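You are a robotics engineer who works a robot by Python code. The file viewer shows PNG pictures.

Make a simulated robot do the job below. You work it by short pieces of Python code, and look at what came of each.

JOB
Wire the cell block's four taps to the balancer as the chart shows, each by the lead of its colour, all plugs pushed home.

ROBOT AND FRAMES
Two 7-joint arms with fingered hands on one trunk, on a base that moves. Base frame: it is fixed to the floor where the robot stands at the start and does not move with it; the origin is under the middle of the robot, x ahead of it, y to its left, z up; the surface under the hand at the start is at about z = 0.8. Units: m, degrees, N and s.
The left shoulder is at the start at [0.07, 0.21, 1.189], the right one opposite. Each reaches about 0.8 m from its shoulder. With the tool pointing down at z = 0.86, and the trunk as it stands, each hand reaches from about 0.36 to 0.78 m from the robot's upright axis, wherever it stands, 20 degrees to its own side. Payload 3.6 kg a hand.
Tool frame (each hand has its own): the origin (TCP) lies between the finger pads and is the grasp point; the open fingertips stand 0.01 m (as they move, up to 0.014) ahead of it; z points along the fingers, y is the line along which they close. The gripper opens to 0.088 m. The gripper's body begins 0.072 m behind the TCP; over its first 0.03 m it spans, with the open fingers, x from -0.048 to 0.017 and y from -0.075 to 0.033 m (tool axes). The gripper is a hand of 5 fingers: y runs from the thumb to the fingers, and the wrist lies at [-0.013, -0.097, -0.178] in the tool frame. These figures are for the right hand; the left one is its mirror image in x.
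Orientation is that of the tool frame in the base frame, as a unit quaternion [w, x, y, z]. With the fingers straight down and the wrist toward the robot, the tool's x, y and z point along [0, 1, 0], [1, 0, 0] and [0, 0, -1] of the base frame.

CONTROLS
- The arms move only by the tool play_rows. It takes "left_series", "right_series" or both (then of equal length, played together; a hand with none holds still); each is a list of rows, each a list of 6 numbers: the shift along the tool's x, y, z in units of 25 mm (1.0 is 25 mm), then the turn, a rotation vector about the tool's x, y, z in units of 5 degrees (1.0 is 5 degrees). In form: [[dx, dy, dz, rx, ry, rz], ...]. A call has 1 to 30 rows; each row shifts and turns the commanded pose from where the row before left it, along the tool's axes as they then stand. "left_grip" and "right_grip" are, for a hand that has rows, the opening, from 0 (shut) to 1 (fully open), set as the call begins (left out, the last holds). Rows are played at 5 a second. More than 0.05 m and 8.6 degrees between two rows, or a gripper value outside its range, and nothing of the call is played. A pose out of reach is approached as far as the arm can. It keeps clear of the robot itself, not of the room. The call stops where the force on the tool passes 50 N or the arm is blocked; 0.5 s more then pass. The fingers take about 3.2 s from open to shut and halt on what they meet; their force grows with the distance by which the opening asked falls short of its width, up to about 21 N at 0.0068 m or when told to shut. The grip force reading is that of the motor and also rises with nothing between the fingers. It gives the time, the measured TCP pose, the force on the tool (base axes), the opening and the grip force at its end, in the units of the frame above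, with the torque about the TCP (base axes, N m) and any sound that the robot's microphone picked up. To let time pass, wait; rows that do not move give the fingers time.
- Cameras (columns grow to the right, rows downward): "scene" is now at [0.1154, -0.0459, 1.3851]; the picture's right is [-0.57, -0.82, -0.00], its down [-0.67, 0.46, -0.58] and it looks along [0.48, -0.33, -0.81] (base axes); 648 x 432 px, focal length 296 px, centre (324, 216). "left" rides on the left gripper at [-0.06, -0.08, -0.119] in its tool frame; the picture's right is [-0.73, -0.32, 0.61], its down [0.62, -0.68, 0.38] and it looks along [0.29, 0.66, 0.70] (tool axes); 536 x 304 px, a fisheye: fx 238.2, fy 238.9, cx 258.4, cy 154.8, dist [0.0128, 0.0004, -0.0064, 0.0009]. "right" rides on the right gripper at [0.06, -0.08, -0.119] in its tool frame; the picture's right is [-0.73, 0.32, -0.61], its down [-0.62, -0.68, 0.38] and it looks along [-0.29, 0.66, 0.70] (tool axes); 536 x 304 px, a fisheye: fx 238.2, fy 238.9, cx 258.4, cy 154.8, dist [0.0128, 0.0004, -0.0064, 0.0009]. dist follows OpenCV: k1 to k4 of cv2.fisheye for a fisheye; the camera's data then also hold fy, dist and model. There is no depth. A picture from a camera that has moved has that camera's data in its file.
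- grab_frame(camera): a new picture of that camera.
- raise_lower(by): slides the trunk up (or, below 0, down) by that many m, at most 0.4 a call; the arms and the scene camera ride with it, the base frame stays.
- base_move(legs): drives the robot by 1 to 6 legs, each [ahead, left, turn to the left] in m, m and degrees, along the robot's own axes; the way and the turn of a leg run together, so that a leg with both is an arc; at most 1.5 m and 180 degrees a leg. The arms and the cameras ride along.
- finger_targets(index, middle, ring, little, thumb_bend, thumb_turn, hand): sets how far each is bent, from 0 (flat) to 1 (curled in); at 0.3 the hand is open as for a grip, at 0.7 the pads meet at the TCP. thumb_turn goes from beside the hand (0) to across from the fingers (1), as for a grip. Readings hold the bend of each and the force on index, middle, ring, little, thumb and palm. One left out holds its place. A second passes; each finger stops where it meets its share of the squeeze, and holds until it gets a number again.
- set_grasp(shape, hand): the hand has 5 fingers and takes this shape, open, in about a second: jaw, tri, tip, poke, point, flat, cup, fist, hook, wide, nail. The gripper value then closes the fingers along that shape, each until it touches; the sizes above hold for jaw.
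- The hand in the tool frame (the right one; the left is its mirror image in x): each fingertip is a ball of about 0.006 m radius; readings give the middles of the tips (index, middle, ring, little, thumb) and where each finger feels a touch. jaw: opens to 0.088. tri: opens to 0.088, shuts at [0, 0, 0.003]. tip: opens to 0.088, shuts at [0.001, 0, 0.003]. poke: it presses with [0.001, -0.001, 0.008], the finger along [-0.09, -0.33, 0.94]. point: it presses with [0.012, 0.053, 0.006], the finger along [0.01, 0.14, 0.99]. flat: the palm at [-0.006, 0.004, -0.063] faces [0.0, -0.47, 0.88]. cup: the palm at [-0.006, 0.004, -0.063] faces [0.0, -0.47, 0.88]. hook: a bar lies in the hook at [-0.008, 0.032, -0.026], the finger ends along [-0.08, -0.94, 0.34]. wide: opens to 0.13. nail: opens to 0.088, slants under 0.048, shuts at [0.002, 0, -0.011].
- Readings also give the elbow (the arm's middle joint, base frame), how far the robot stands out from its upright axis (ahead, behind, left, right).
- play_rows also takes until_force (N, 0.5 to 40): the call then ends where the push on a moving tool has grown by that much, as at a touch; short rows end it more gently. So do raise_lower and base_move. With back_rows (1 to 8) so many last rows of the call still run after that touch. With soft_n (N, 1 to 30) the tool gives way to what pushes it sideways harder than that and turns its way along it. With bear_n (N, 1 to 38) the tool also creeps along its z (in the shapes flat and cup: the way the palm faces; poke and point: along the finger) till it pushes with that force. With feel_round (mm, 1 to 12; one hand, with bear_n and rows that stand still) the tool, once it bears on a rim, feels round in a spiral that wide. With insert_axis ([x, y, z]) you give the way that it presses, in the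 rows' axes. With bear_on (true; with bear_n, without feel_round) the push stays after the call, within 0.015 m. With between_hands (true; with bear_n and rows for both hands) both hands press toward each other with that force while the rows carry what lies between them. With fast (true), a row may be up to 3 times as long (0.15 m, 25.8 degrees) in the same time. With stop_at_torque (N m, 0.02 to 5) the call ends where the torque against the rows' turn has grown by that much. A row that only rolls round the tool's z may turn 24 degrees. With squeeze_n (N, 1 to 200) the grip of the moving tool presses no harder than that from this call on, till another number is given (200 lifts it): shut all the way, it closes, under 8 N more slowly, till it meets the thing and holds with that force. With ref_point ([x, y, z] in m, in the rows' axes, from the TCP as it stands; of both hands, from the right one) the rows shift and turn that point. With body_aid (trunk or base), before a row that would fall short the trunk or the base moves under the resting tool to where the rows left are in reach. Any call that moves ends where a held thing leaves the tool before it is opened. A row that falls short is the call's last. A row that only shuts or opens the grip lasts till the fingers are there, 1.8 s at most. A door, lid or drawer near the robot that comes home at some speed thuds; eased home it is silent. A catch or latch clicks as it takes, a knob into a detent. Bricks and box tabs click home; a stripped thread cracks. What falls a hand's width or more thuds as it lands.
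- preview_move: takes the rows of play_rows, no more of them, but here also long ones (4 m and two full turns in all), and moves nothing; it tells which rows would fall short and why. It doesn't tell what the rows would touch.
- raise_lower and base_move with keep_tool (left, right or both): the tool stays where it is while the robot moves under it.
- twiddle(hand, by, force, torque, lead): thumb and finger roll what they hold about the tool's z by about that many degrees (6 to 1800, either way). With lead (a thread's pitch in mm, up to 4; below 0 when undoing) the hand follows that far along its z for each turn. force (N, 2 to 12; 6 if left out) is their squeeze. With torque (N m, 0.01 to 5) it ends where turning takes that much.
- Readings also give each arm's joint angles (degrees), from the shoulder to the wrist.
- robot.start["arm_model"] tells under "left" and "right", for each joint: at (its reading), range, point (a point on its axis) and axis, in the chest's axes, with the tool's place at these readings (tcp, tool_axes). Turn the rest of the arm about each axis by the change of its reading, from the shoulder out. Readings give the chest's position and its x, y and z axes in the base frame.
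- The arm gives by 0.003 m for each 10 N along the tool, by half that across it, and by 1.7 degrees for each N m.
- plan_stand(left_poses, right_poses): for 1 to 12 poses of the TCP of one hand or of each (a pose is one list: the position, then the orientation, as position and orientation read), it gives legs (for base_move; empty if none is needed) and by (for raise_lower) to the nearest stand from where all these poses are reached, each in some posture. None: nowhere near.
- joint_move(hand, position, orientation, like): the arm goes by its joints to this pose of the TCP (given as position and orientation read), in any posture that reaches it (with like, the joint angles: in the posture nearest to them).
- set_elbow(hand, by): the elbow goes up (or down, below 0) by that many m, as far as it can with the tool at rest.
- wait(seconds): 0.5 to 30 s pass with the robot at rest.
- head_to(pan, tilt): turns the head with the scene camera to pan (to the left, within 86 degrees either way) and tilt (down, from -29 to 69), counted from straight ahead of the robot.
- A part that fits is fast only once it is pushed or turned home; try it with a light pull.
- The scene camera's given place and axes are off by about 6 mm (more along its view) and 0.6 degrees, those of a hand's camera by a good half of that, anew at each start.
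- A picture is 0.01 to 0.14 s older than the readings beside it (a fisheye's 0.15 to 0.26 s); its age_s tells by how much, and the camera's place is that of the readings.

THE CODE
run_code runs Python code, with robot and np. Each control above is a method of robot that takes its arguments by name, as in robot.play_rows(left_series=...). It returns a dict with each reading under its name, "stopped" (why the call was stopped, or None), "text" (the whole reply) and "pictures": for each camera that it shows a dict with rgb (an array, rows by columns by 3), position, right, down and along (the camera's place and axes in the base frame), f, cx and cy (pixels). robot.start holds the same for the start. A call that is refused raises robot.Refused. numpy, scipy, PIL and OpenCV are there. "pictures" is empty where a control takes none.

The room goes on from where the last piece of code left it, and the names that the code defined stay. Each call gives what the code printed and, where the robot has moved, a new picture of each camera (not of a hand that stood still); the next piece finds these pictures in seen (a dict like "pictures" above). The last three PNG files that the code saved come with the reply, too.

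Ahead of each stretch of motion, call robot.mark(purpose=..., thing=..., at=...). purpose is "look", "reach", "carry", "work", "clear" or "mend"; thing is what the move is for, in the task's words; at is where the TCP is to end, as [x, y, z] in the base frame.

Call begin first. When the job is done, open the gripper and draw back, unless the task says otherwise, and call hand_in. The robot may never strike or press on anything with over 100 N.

Request:
begin()

```text
The code runs in /workdir/runs/start0.
time_s: 0.0
left_position: [0.5641, -0.066, 1.1605]
left_orientation: [-0.001, 0.707, 0.707, -0.001]
left_contact_force: [0.1, 0.1, 0.7]
left_moment: [0.01, 0.02, 0.0]
left_opening: 0.0876
left_grip_force: 0.1
left_shape: jaw
left_bend: [0.3, 0.3, 0.3, 0.3, 0.3, 0.97]
left_finger forces: [0.0, 0.0, 0.0, 0.0, 0.0, 0.0]
left_fingertips: [[-0.0057, 0.049, 0.0016], [0.0088, 0.0505, 0.0033], [0.0238, 0.0501, 0.0003], [0.0364, 0.0476, -0.0159], [0.0, -0.0498, 0.001]]
left_joint angles: [115.1, 6.5, -95.8, 79.2, 79.6, -80.8, 74.2]
left_elbow: [0.3481, 0.214, 1.3149]
right_position: [0.3331, -0.3974, 1.1045]
right_orientation: [-0.001, 0.707, 0.708, 0.001]
right_contact_force: [-0.1, 0.2, -0.1]
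right_moment: [-0.05, 0.0, -0.01]
right_opening: 0.0877
right_grip_force: 0.0
right_shape: jaw
right_bend: [0.3, 0.3, 0.3, 0.3, 0.3, 0.97]
right_finger forces: [0.1, 0.1, 0.1, 0.0, 0.1, 0.0]
right_fingertips: [[0.0048, 0.0488, 0.0018], [-0.0086, 0.0503, 0.0038], [-0.0231, 0.0492, -0.0005], [-0.0359, 0.0478, -0.0166], [-0.0001, -0.05, 0.0004]]
right_joint angles: [-66.4, 67.9, 94.7, 137.0, 87.8, -80.9, 25.2]
right_elbow: [-0.0136, -0.5042, 1.1623]
trunk travel left (down, up): [-0.725, 0.215]
robot x, y, heading: [-0.0019, 0.0016, -0.2]
stands out: [0.629, 0.267, 0.276, 0.571]
chest position: [0.002, -0.0034, 1.1887]
chest axes: [[1.0, 0.0, -0.002], [0.0, 1.0, 0.0017], [0.002, -0.0017, 1.0]]
head pan, tilt: [-34.8, 54.2]
at 0 s; pictures: scene, right, left
```

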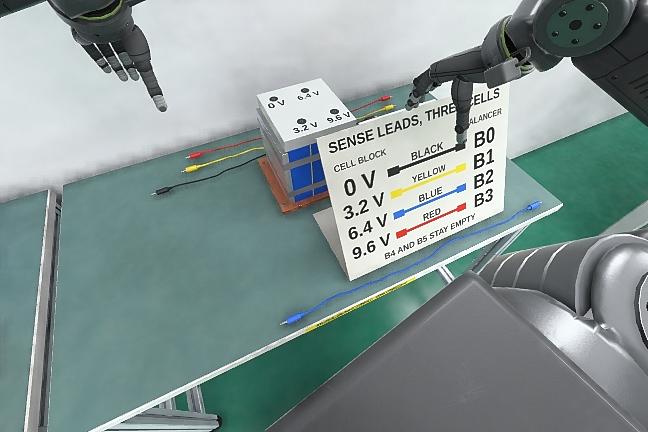

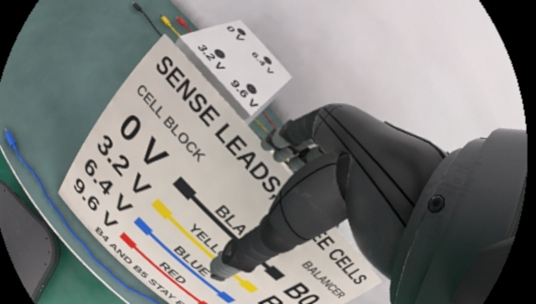

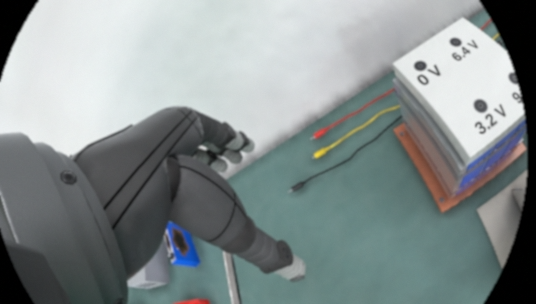

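```python
from PIL import Image
import cv2, os
print(robot.start.keys())
P=robot.start['pictures']
for k,v in P.items():
    print(k,{a:(b if a!='rgb' else b.shape) for a,b in v.items()})
    Image.fromarray(v['rgb']).resize((v['rgb'].shape[1]*3//1,v['rgb'].shape[0]*3//1),Image.LANCZOS).save(f'{k}.png')
print(robot.start['arm_model'])
print(os.getcwd())
```

```text
dict_keys(['stopped', 'text', 'time_s', 'left_position', 'left_orientation', 'left_contact_force', 'left_moment', 'left_opening', 'left_grip_force', 'left_shape', 'left_bend', 'left_finger forces', 'left_fingertips', 'left_joint angles', 'left_elbow', 'right_position', 'right_orientation', 'right_contact_force', 'right_moment', 'right_opening', 'right_grip_force', 'right_shape', 'right_bend', 'right_finger forces', 'right_fingertips', 'right_joint angles', 'right_elbow', 'trunk travel left (down, up)', 'robot x, y, heading', 'stands out', 'chest position', 'chest axes', 'head pan, tilt', 'pictures', 'arm_model'])
scene {'position': array([ 0.1154, -0.0459,  1.3851]), 'right': array([-5.712e-01, -8.208e-01, -3.000e-04]), 'down': array([-0.6667,  0.4642, -0.5831]), 'along': array([ 0.4787, -0.3329, -0.8124]), 'f': 295.7, 'cx': 324.0, 'cy': 216.0, 'age_s': 0.037, 'rgb': (432, 648, 3)}
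right {'position': array([ 0.2524, -0.3392,  1.2234]), 'right': array([ 0.324 , -0.7277,  0.6045]), 'down': array([-0.6796, -0.6235, -0.3864]), 'along': array([ 0.6582, -0.2856, -0.6965]), 'f': 238.2, 'cx': 258.4, 'cy': 154.8, 'fy': 238.9, 'dist': array([ 0.0128,  0.0004, -0.0064,  0.0009]), 'model': 'fisheye', 'age_s': 0.26, 'rgb': (304, 536, 3)}
left {'position': array([ 0.485 , -0.1257,  1.2797]), 'right': array([-0.3245, -0.7267, -0.6056]), 'down': array([-0.6824,  0.6231, -0.3822]), 'along': array([ 0.6551,  0.2892, -0.6981]), 'f': 238.2, 'cx': 258.4, 'cy': 154.8, 'fy': 238.9, 'dist': array([ 0.0128,  0.0004, -0.0064,  0.0009]), 'model': 'fisheye', 'age_s': 0.181, 'rgb': (304, 536, 3)}
{'left': {'at': [115.14, 6.48, -95.85, 79.22, 79.62, -80.85, 74.23], 'range': [[-66.0, 170.0], [-23.0, 147.0], [-147.0, 147.0], [2.0, 144.0], [-164.0, 164.0], [-81.0, 81.0], [-172.0, 172.0]], 'point': [[0.0676, 0.1444, 0.0], [0.0676, 0.2123, -0.0001], [0.1503, 0.2228, 0.0389], [0.3475, 0.2184, 0.1287], [0.4014, 0.1385, 0.1445], [0.4628, -0.0496, 0.1519], [0.496, -0.0497, 0.1081]], 'axis': [[0.0, -1.0, 0.0017], [-0.4267, 0.0015, 0.9044], [-0.8986, -0.1135, -0.4237], [0.414, 0.0997, -0.9048], [-0.3104, 0.9499, -0.0374], [-0.7671, -0.2735, -0.5803], [-0.6037, 0.0015, 0.7972]], 'slides': [False, False, False, False, False, False, False], 'tcp': [0.5601, -0.0626, -0.0257], 'tool_axes': [[-0.0005, 1.0, -0.0023], [1.0, 0.0005, 0.0024], [0.0024, -0.0023, -1.0]]}, 'right': {'at': [-66.38, 67.93, 94.72, 136.95, 87.78, -80.94, 25.23], 'range': [[-66.0, 170.0], [-23.0, 147.0], [-147.0, 147.0], [2.0, 144.0], [-164.0, 164.0], [-81.0, 81.0], [-172.0, 172.0]], 'point': [[0.0676, -0.1403, 0.0005], [0.0676, -0.2083, 0.0006], [0.036, -0.2936, -0.0131], [-0.0142, -0.5035, -0.0322], [0.0713, -0.4905, 0.013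], [0.2309, -0.4069, 0.0951], [0.2642, -0.4069, 0.0514]], 'axis': [[0.0, -1.0, 0.0017], [-0.4025, 0.0016, 0.9154], [-0.3439, -0.927, -0.1496], [-0.4709, 0.0324, 0.8816], [0.8059, 0.4223, 0.4149], [0.3404, -0.9039, 0.259], [0.6053, -0.0002, -0.796]], 'slides': [False, False, False, False, False, False, False], 'tcp': [0.3286, -0.3944, -0.0823], 'tool_axes': [[-0.0012, 1.0, -0.0011], [1.0, 0.0012, 0.0044], [0.0044, -0.0011, -1.0]]}}
/workdir/runs/start0
at 0 s; pictures: scene.png, right.png, left.png
```

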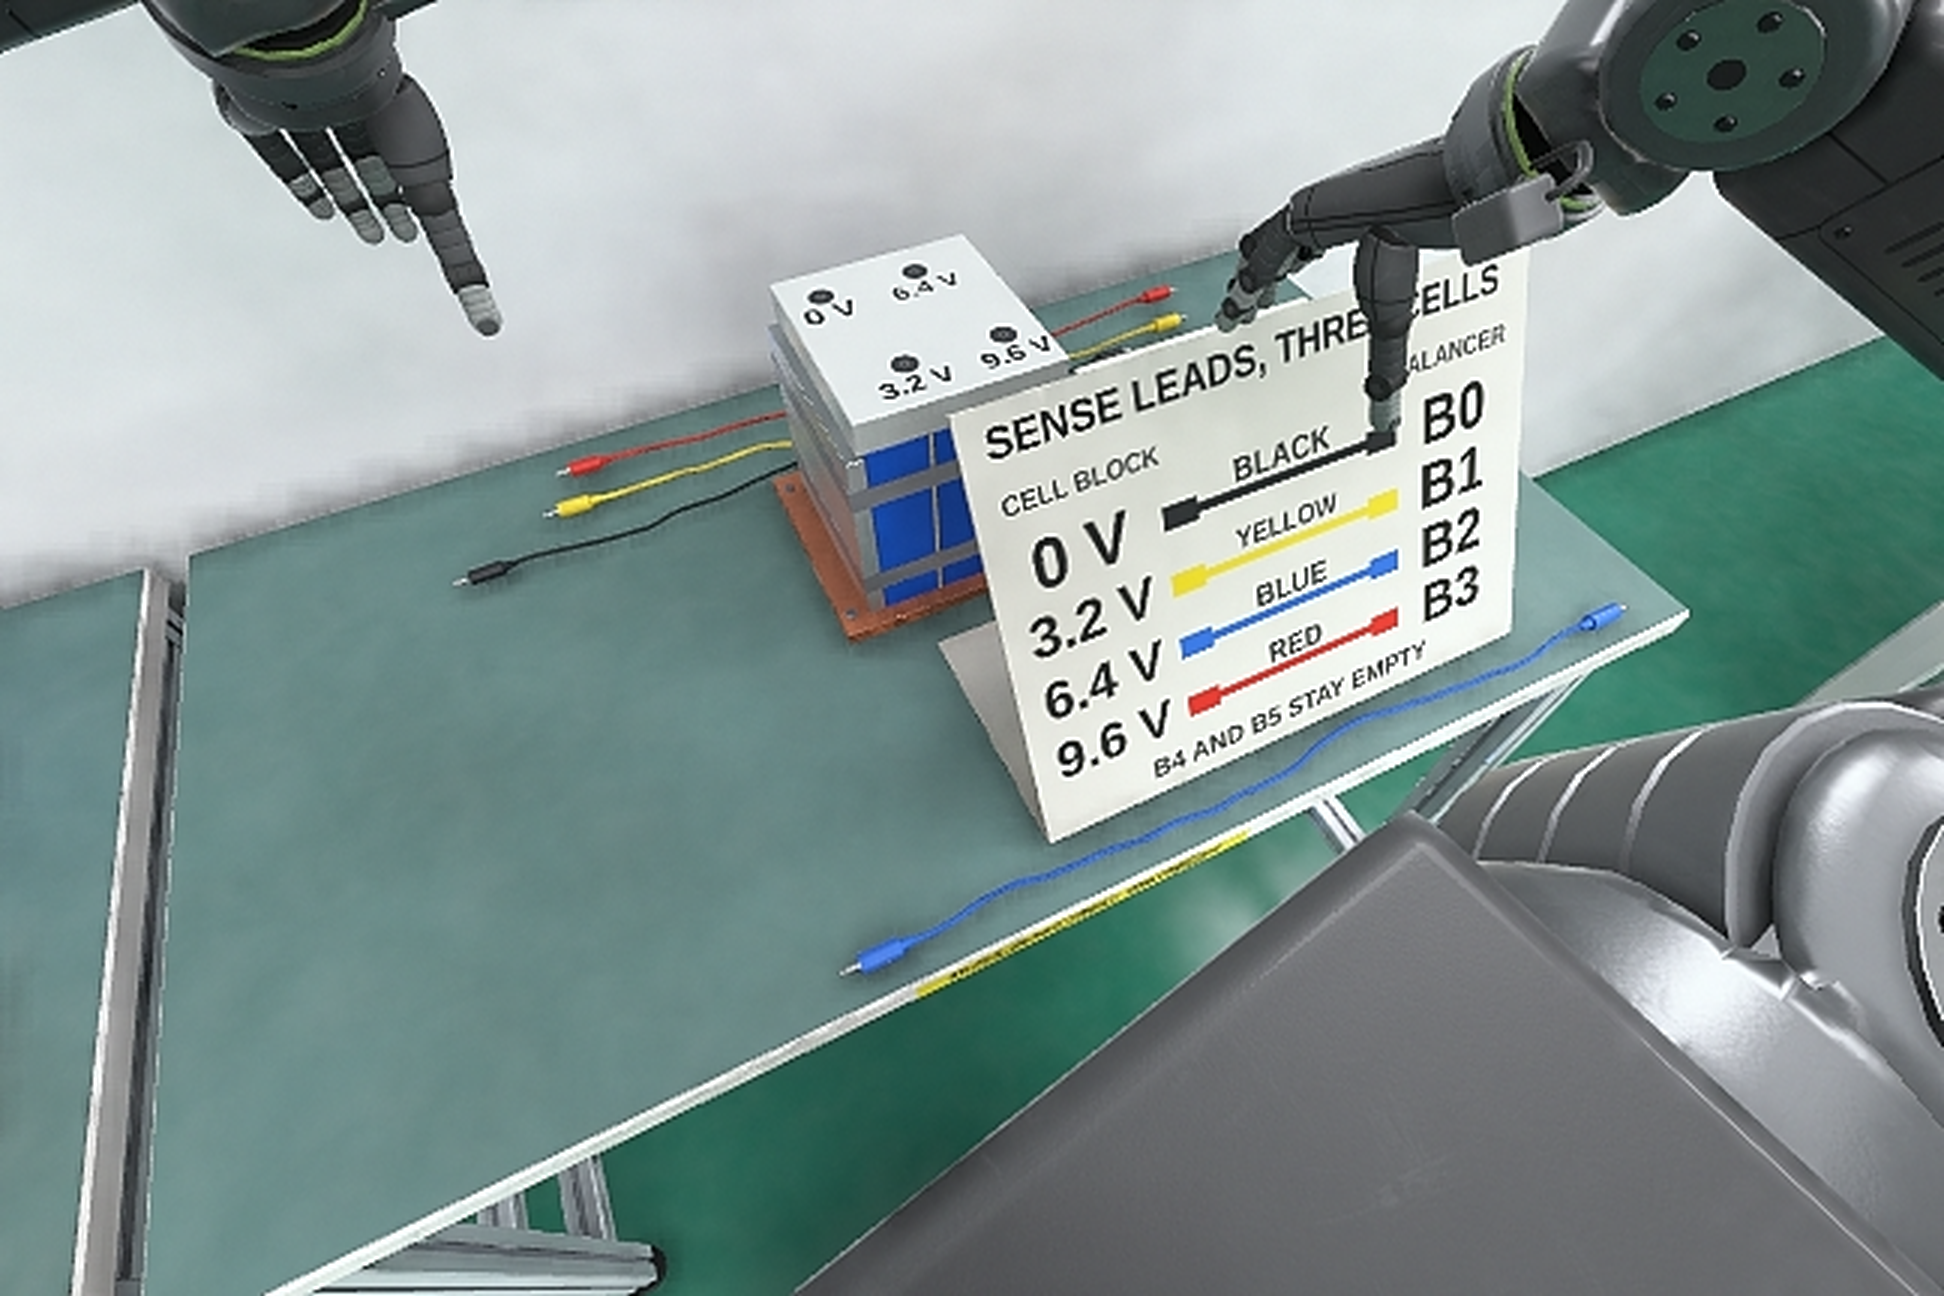

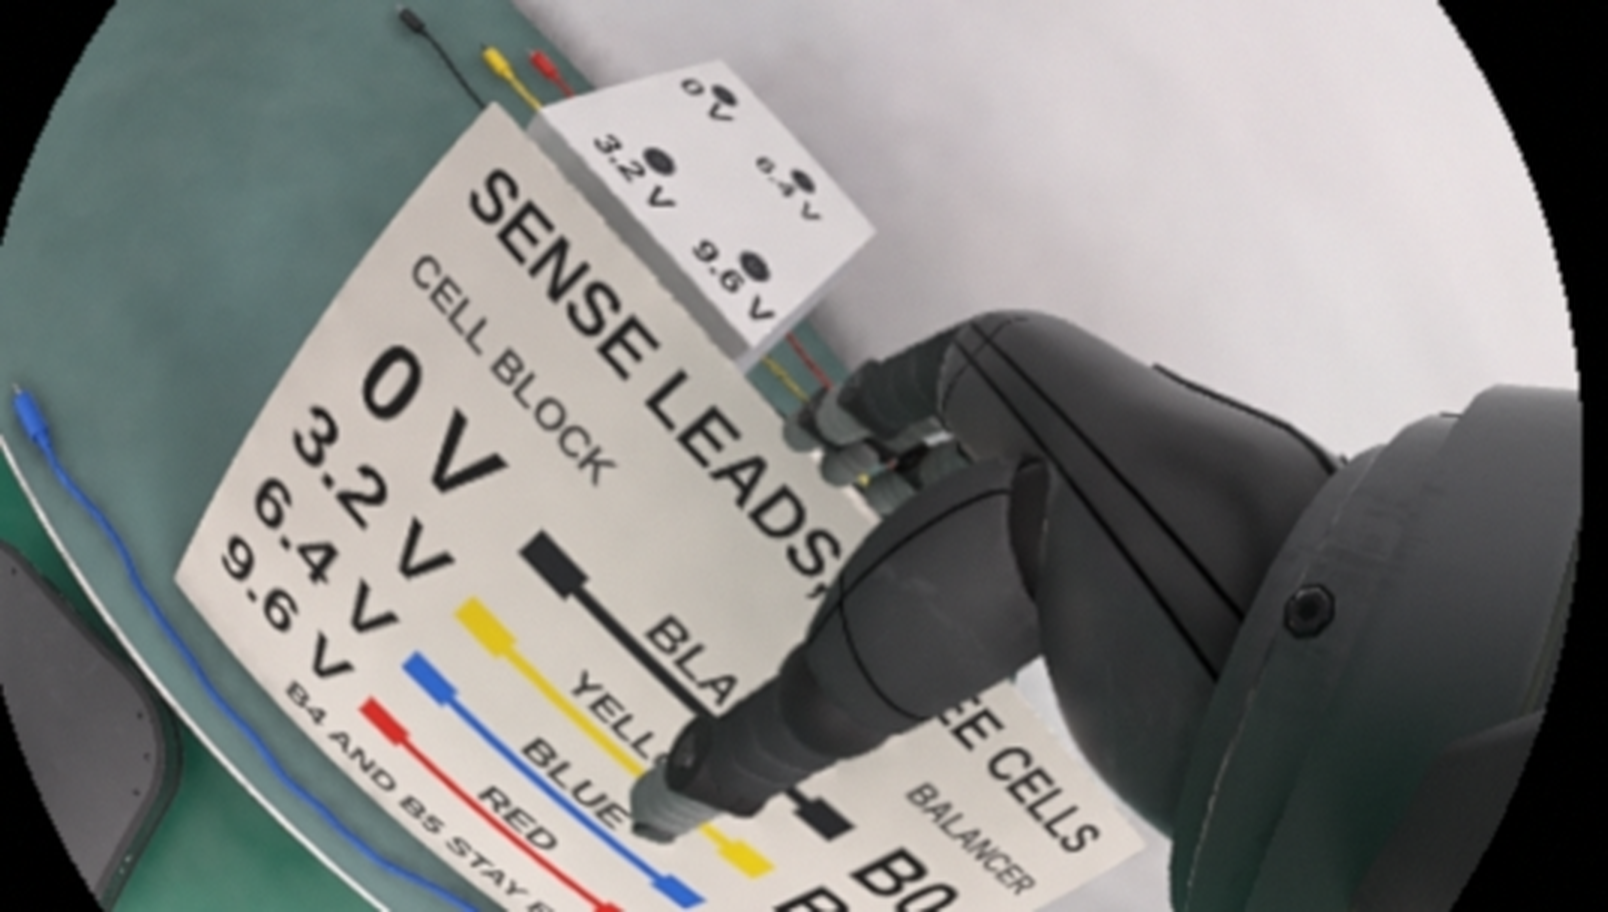

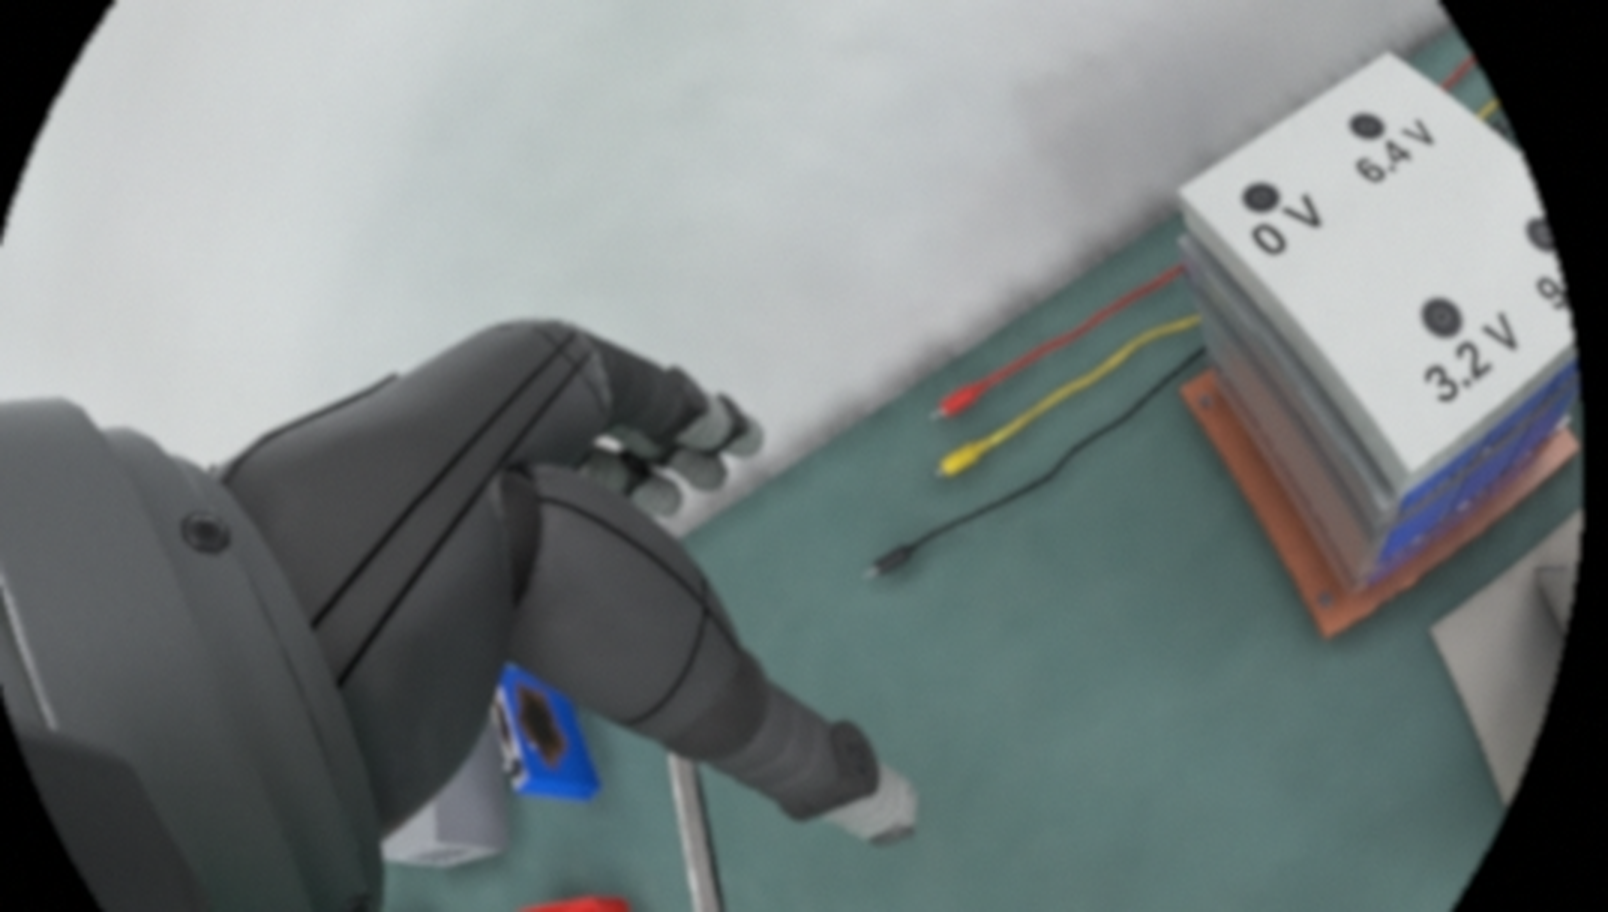

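```python
from scipy.spatial.transform import Rotation as Rot
from scipy.optimize import least_squares
np.set_printoptions(precision=4,suppress=True,linewidth=160)
def ray(p,u,v):
    if p.get('model')=='fisheye':
        K=np.array([[p['f'],0,p['cx']],[0,p['fy'],p['cy']],[0,0,1.]])
        xd=(u-p['cx'])/p['f']; yd=(v-p['cy'])/p['fy']; thd=np.hypot(xd,yd); th=thd
        k=p['dist']
        for _ in range(20):
            th=thd/(1+k[0]*th**2+k[1]*th**4+k[2]*th**6+k[3]*th**8)
        s=np.sin(th)/max(thd,1e-9)
        d=np.array([xd*s,yd*s,np.cos(th)])
    else:
        d=np.array([(u-p['cx'])/p['f'],(v-p['cy'])/p['f'],1.])
    w=d[0]*np.array(p['right'])+d[1]*np.array(p['down'])+d[2]*np.array(p['along'])
    return np.array(p['position']),w/np.linalg.norm(w)
def proj(p,X):
    X=np.atleast_2d(X)-np.array(p['position'])
    c=np.stack([X@np.array(p['right']),X@np.array(p['down']),X@np.array(p['along'])],1)
    if p.get('model')=='fisheye':
        r=np.hypot(c[:,0],c[:,1]); th=np.arctan2(r,c[:,2]); k=p['dist']
        thd=th*(1+k[0]*th**2+k[1]*th**4+k[2]*th**6+k[3]*th**8)
        o=np.stack([p['cx']+p['f']*thd*c[:,0]/r,p['cy']+p['fy']*thd*c[:,1]/r],1)
    else:
        o=np.stack([p['cx']+p['f']*c[:,0]/c[:,2],p['cy']+p['f']*c[:,1]/c[:,2]],1)
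    return o.squeeze()
def onz(p,u,v,z):
    o,d=ray(p,u,v); return o+d*(z-o[2])/d[2]
def tri(obs):
    A=np.zeros((3,3));b=np.zeros(3);R=[]
    for p,u,v in obs:
        o,d=ray(p,u,v);M=np.eye(3)-np.outer(d,d);A+=M;b+=M@o;R.append((o,M))
    X=np.linalg.solve(A,b)
    return X,[round(float(np.linalg.norm(M@(X-o))),4) for o,M in R]
S0,R0,L0=P['scene'],P['right'],P['left']
def t3(*a): return tri([(p,u/3,v/3) for p,u,v in a])
print('0V',t3((S0,821,297),(R0,724,96),(L0,1261,197)))
print('6.4',t3((S0,915,271),(R0,802,181),(L0,1367,126)))
print('3.2',t3((S0,905,363),(R0,658,161),(L0,1441,317)))
print('9.6',t3((S0,1002,334),(R0,754,267)))
print('blk L',t3((S0,489,572),(R0,411,22),(L0,892,560)))
print('yel L',t3((S0,574,505),(R0,496,60),(L0,959,461)))
print('red L',t3((S0,586,465),(R0,544,66),(L0,960,400)))
print('blue L',t3((S0,882,956),(R0,29,415)))
print('chart TL',t3((S0,949,415),(R0,495,101)))
print('chart BL',t3((S0,1053,842),(R0,175,577)))
for n,(u,v) in dict(redR=(1157,295),yelR=(1168,322),blueR=(1603,617),tabFR=(1690,612),tabBL=(190,555),tabF=(270,1292),back2=(1230,250),chartBR=(1511,631),chartbackL=(940,643),plateFL=(850,638),plateBL=(772,482),tabR=(1521,468)).items():
    print(n,onz(S0,u/3,v/3,0.8))
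```

```text
0V (array([ 0.6669, -0.2901,  1.0068]), [0.0039, 0.002, 0.0022])
6.4 (array([ 0.6546, -0.364 ,  1.0068]), [0.0038, 0.002, 0.0022])
3.2 (array([ 0.5644, -0.298 ,  1.0069]), [0.0038, 0.0021, 0.0022])
9.6 (array([ 0.5442, -0.3695,  1.0123]), [0.0007, 0.0007])
blk L (array([0.7619, 0.0123, 0.8115]), [0.0065, 0.0037, 0.003])
yel L (array([ 0.7936, -0.0756,  0.8149]), [0.0064, 0.0039, 0.0028])
red L (array([ 0.8415, -0.1043,  0.8114]), [0.0059, 0.0036, 0.0024])
blue L (array([ 0.2921, -0.0942,  0.8158]), [0.0055, 0.0055])
chart TL (array([ 0.4383, -0.2547,  1.0692]), [0.0017, 0.0017])
chart BL (array([ 0.2907, -0.23  ,  0.8161]), [0.0054, 0.0054])
redR [ 0.7453 -0.7402  0.8   ]
yelR [ 0.6998 -0.7158  0.8   ]
blueR [ 0.1861 -0.7349  0.8   ]
tabFR [ 0.1476 -0.7994  0.8   ]
tabBL [0.9351 0.2205 0.8   ]
tabF [0.327  0.2636 0.8   ]
back2 [ 0.7651 -0.8742  0.8   ]
chartBR [ 0.2208 -0.6595  0.8   ]
chartbackL [ 0.4792 -0.2671  0.8   ]
plateFL [ 0.5255 -0.2095  0.8   ]
plateBL [ 0.7246 -0.2412  0.8   ]
tabR [ 0.3349 -0.8339  0.8   ]
at 0 s; pictures: none, as the robot has not moved
```

```python
robot.mark(purpose='look',thing='balancer',at=[0.333,-0.397,1.305])
r=robot.raise_lower(by=0.2)
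print(r['text'])
def save(p,name,box=None,s=3):
    im=Image.fromarray(p['rgb'] if isinstance(p,dict) else p)
    if box: im=im.crop(box)
    im.resize((int(im.width*s),int(im.height*s)),Image.BICUBIC).save(name)
def grab(c):
    return robot.grab_frame(camera=c)['pictures'][c]
S1=grab('scene');R1=grab('right');L1=grab('left')
save(S1,'a.png');save(R1,'b.png')
```

```text
time_s: 3.0
left_position: [0.5651, -0.0657, 1.3592]
left_orientation: [-0.001, 0.707, 0.707, -0.001]
left_contact_force: [-0.6, 0.4, -0.2]
left_moment: [-0.04, -0.02, 0.02]
left_opening: 0.0876
left_grip_force: 0.1
left_shape: jaw
left_bend: [0.3, 0.3, 0.3, 0.3, 0.3, 0.97]
left_finger forces: [0.0, 0.0, 0.0, 0.1, 0.0, 0.1]
left_fingertips: [[-0.0057, 0.049, 0.0016], [0.0088, 0.0505, 0.0033], [0.0238, 0.0501, 0.0003], [0.0364, 0.0476, -0.0159], [0.0, -0.0498, 0.001]]
left_joint angles: [115.1, 6.5, -96.0, 79.3, 79.6, -80.8, 74.3]
left_elbow: [0.3501, 0.2167, 1.5162]
right_position: [0.3333, -0.3982, 1.3037]
right_orientation: [-0.002, 0.707, 0.707, 0.001]
right_contact_force: [0.3, -0.4, 0.2]
right_moment: [-0.02, 0.03, 0.02]
right_opening: 0.0877
right_grip_force: 0.1
right_shape: jaw
right_bend: [0.3, 0.3, 0.3, 0.3, 0.3, 0.97]
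right_finger forces: [0.0, 0.1, 0.0, 0.0, 0.1, 0.0]
right_fingertips: [[0.0048, 0.0488, 0.0018], [-0.0086, 0.0503, 0.0038], [-0.0231, 0.0492, -0.0005], [-0.0359, 0.0478, -0.0166], [-0.0001, -0.05, 0.0004]]
right_joint angles: [-66.1, 67.9, 94.3, 137.0, 87.7, -81.0, 25.3]
right_elbow: [-0.0131, -0.5019, 1.3555]
trunk travel left (down, up): [-0.925, 0.015]
robot x, y, heading: [-0.0019, 0.0016, -0.2]
stands out: [0.629, 0.267, 0.276, 0.571]
chest position: [0.0025, -0.0028, 1.3895]
chest axes: [[1.0, 0.0, -0.0018], [0.0, 1.0, 0.0016], [0.0018, -0.0016, 1.0]]
head pan, tilt: [-34.8, 54.2]
at 3 s; pictures: scene, right, left, a.png, b.png
```

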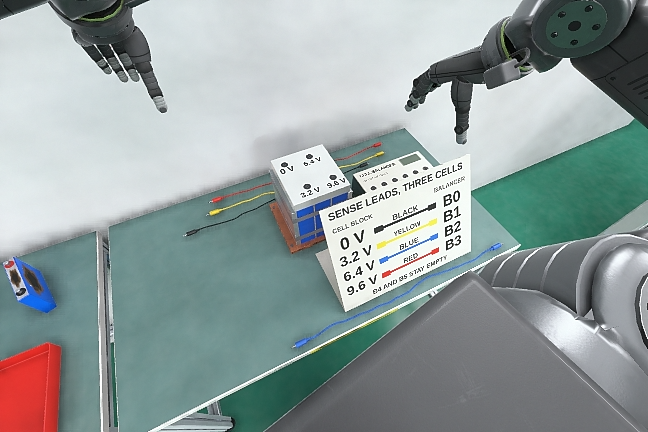

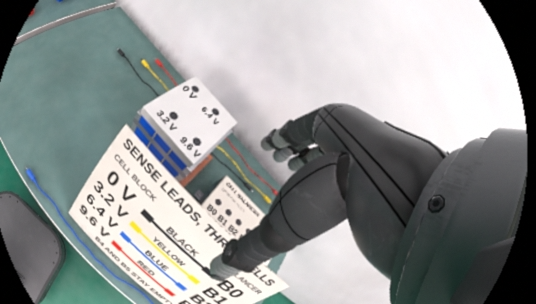

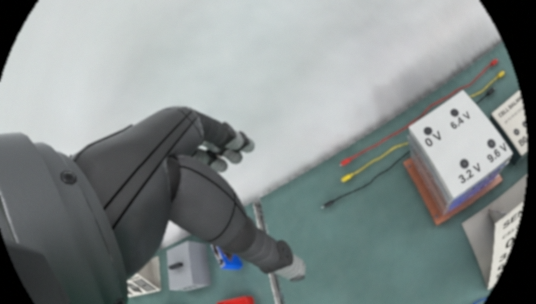

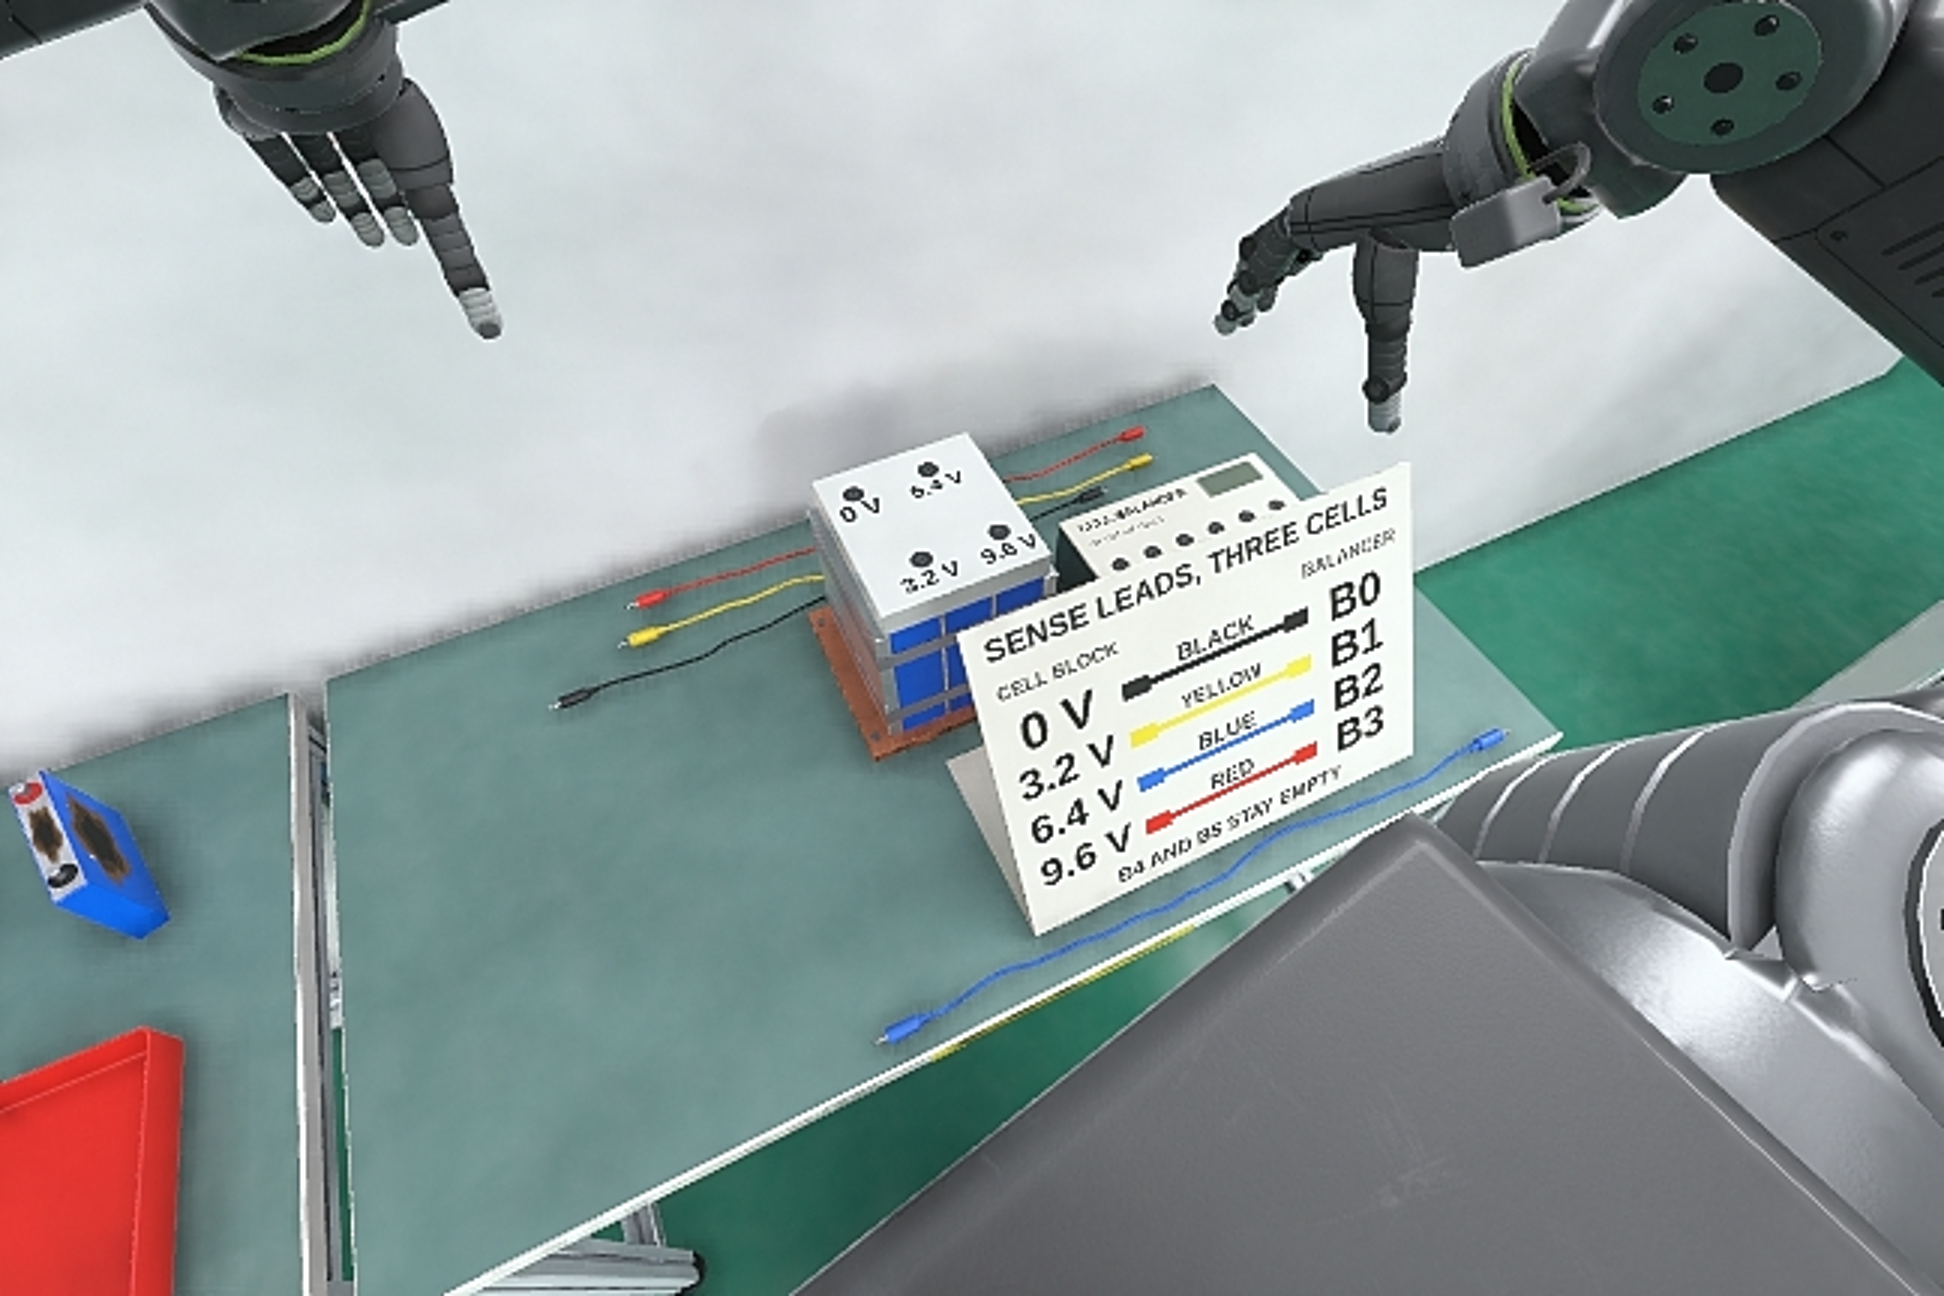

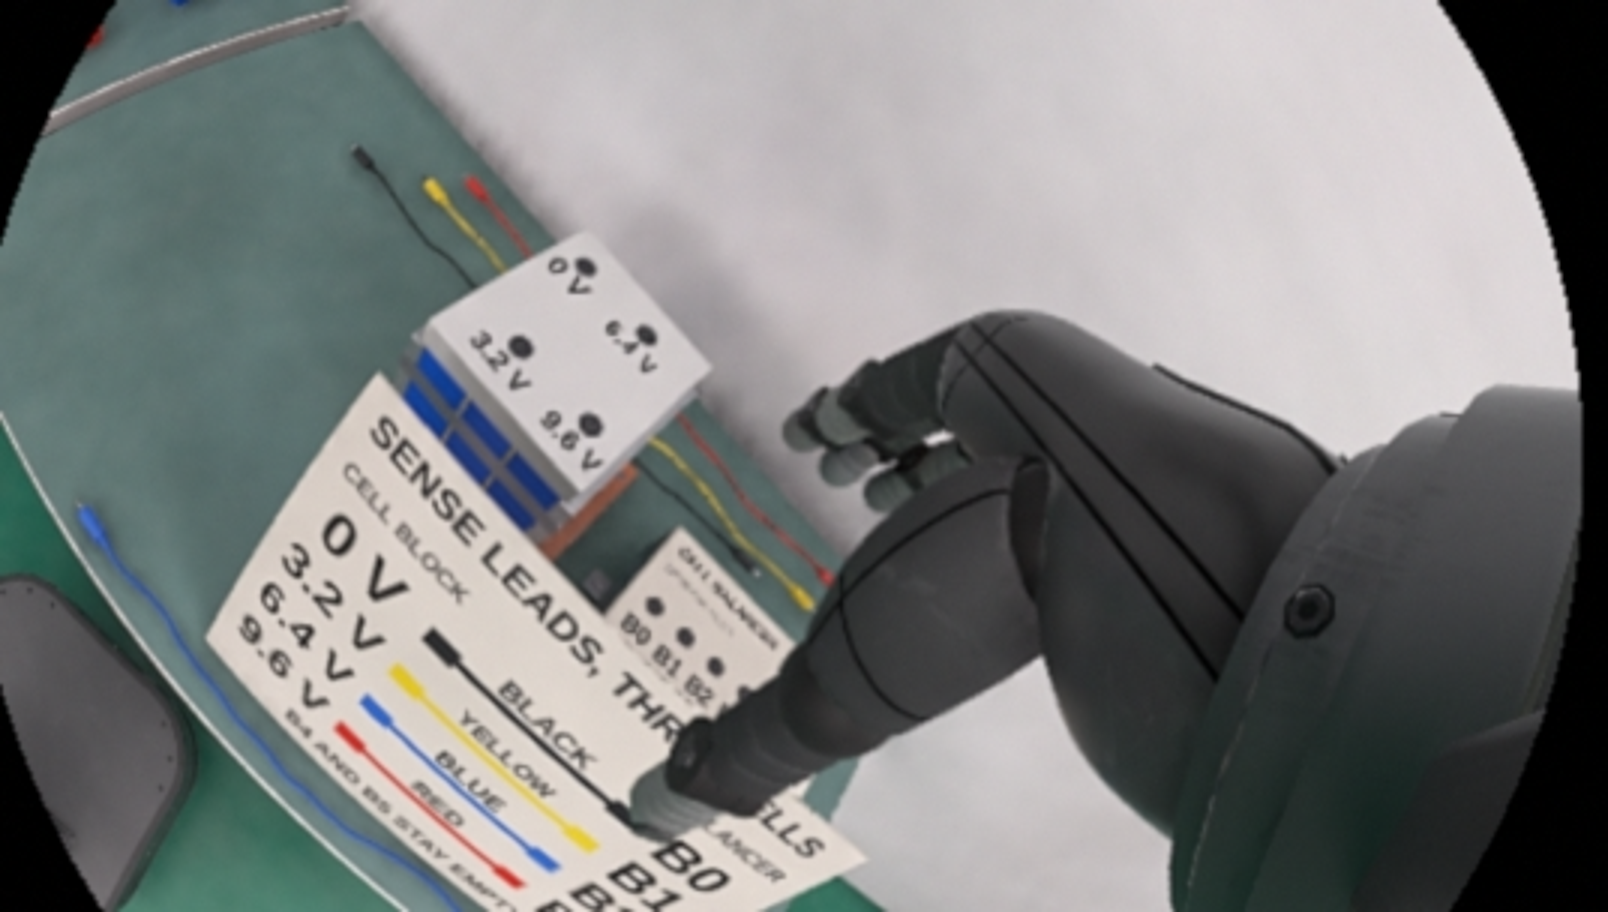

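```python
def grabn(c,n=4):
    ps=[grab(c) for _ in range(n)]
    p=dict(ps[-1]); p['rgb']=np.mean([q['rgb'].astype(float) for q in ps],0).round().astype(np.uint8)
    return p
S1=grabn('scene');R1=grabn('right');L1=grabn('left')
from PIL import ImageDraw
def zoom(p,name,box,s=8,pts=None,step=10):
    # pixel coords: continuous, pixel (i,j) covers [i,i+1]
    im=Image.fromarray(p['rgb']).crop(box); im=im.resize((im.width*s,im.height*s),Image.BICUBIC)
    d=ImageDraw.Draw(im)
    for u in range((box[0]//step+1)*step,box[2],step):
        d.line([((u-box[0])*s,0),((u-box[0])*s,8)],fill=(255,0,255)); d.text(((u-box[0])*s+2,8),str(u),fill=(255,0,255))
    for v in range((box[1]//step+1)*step,box[3],step):
        d.line([(0,(v-box[1])*s),(8,(v-box[1])*s)],fill=(255,0,255)); d.text((10,(v-box[1])*s-4),str(v),fill=(255,0,255))
    if pts is not None:
        for u,v in np.atleast_2d(pts):
            x,y=(u-box[0])*s,(v-box[1])*s
            d.line([(x-5,y),(x+5,y)],fill=(0,255,0));d.line([(x,y-5),(x,y+5)],fill=(0,255,0))
    if name: im.save(name)
    return im
zoom(S1,'a.png',(300,120,480,240),10)
zoom(L1,'b.png',(310,40,536,240),7)
zoom(S0,'c.png',(270,300,330,340),20)
```

```text
at 3 s; pictures: a.png, b.png, c.png
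```

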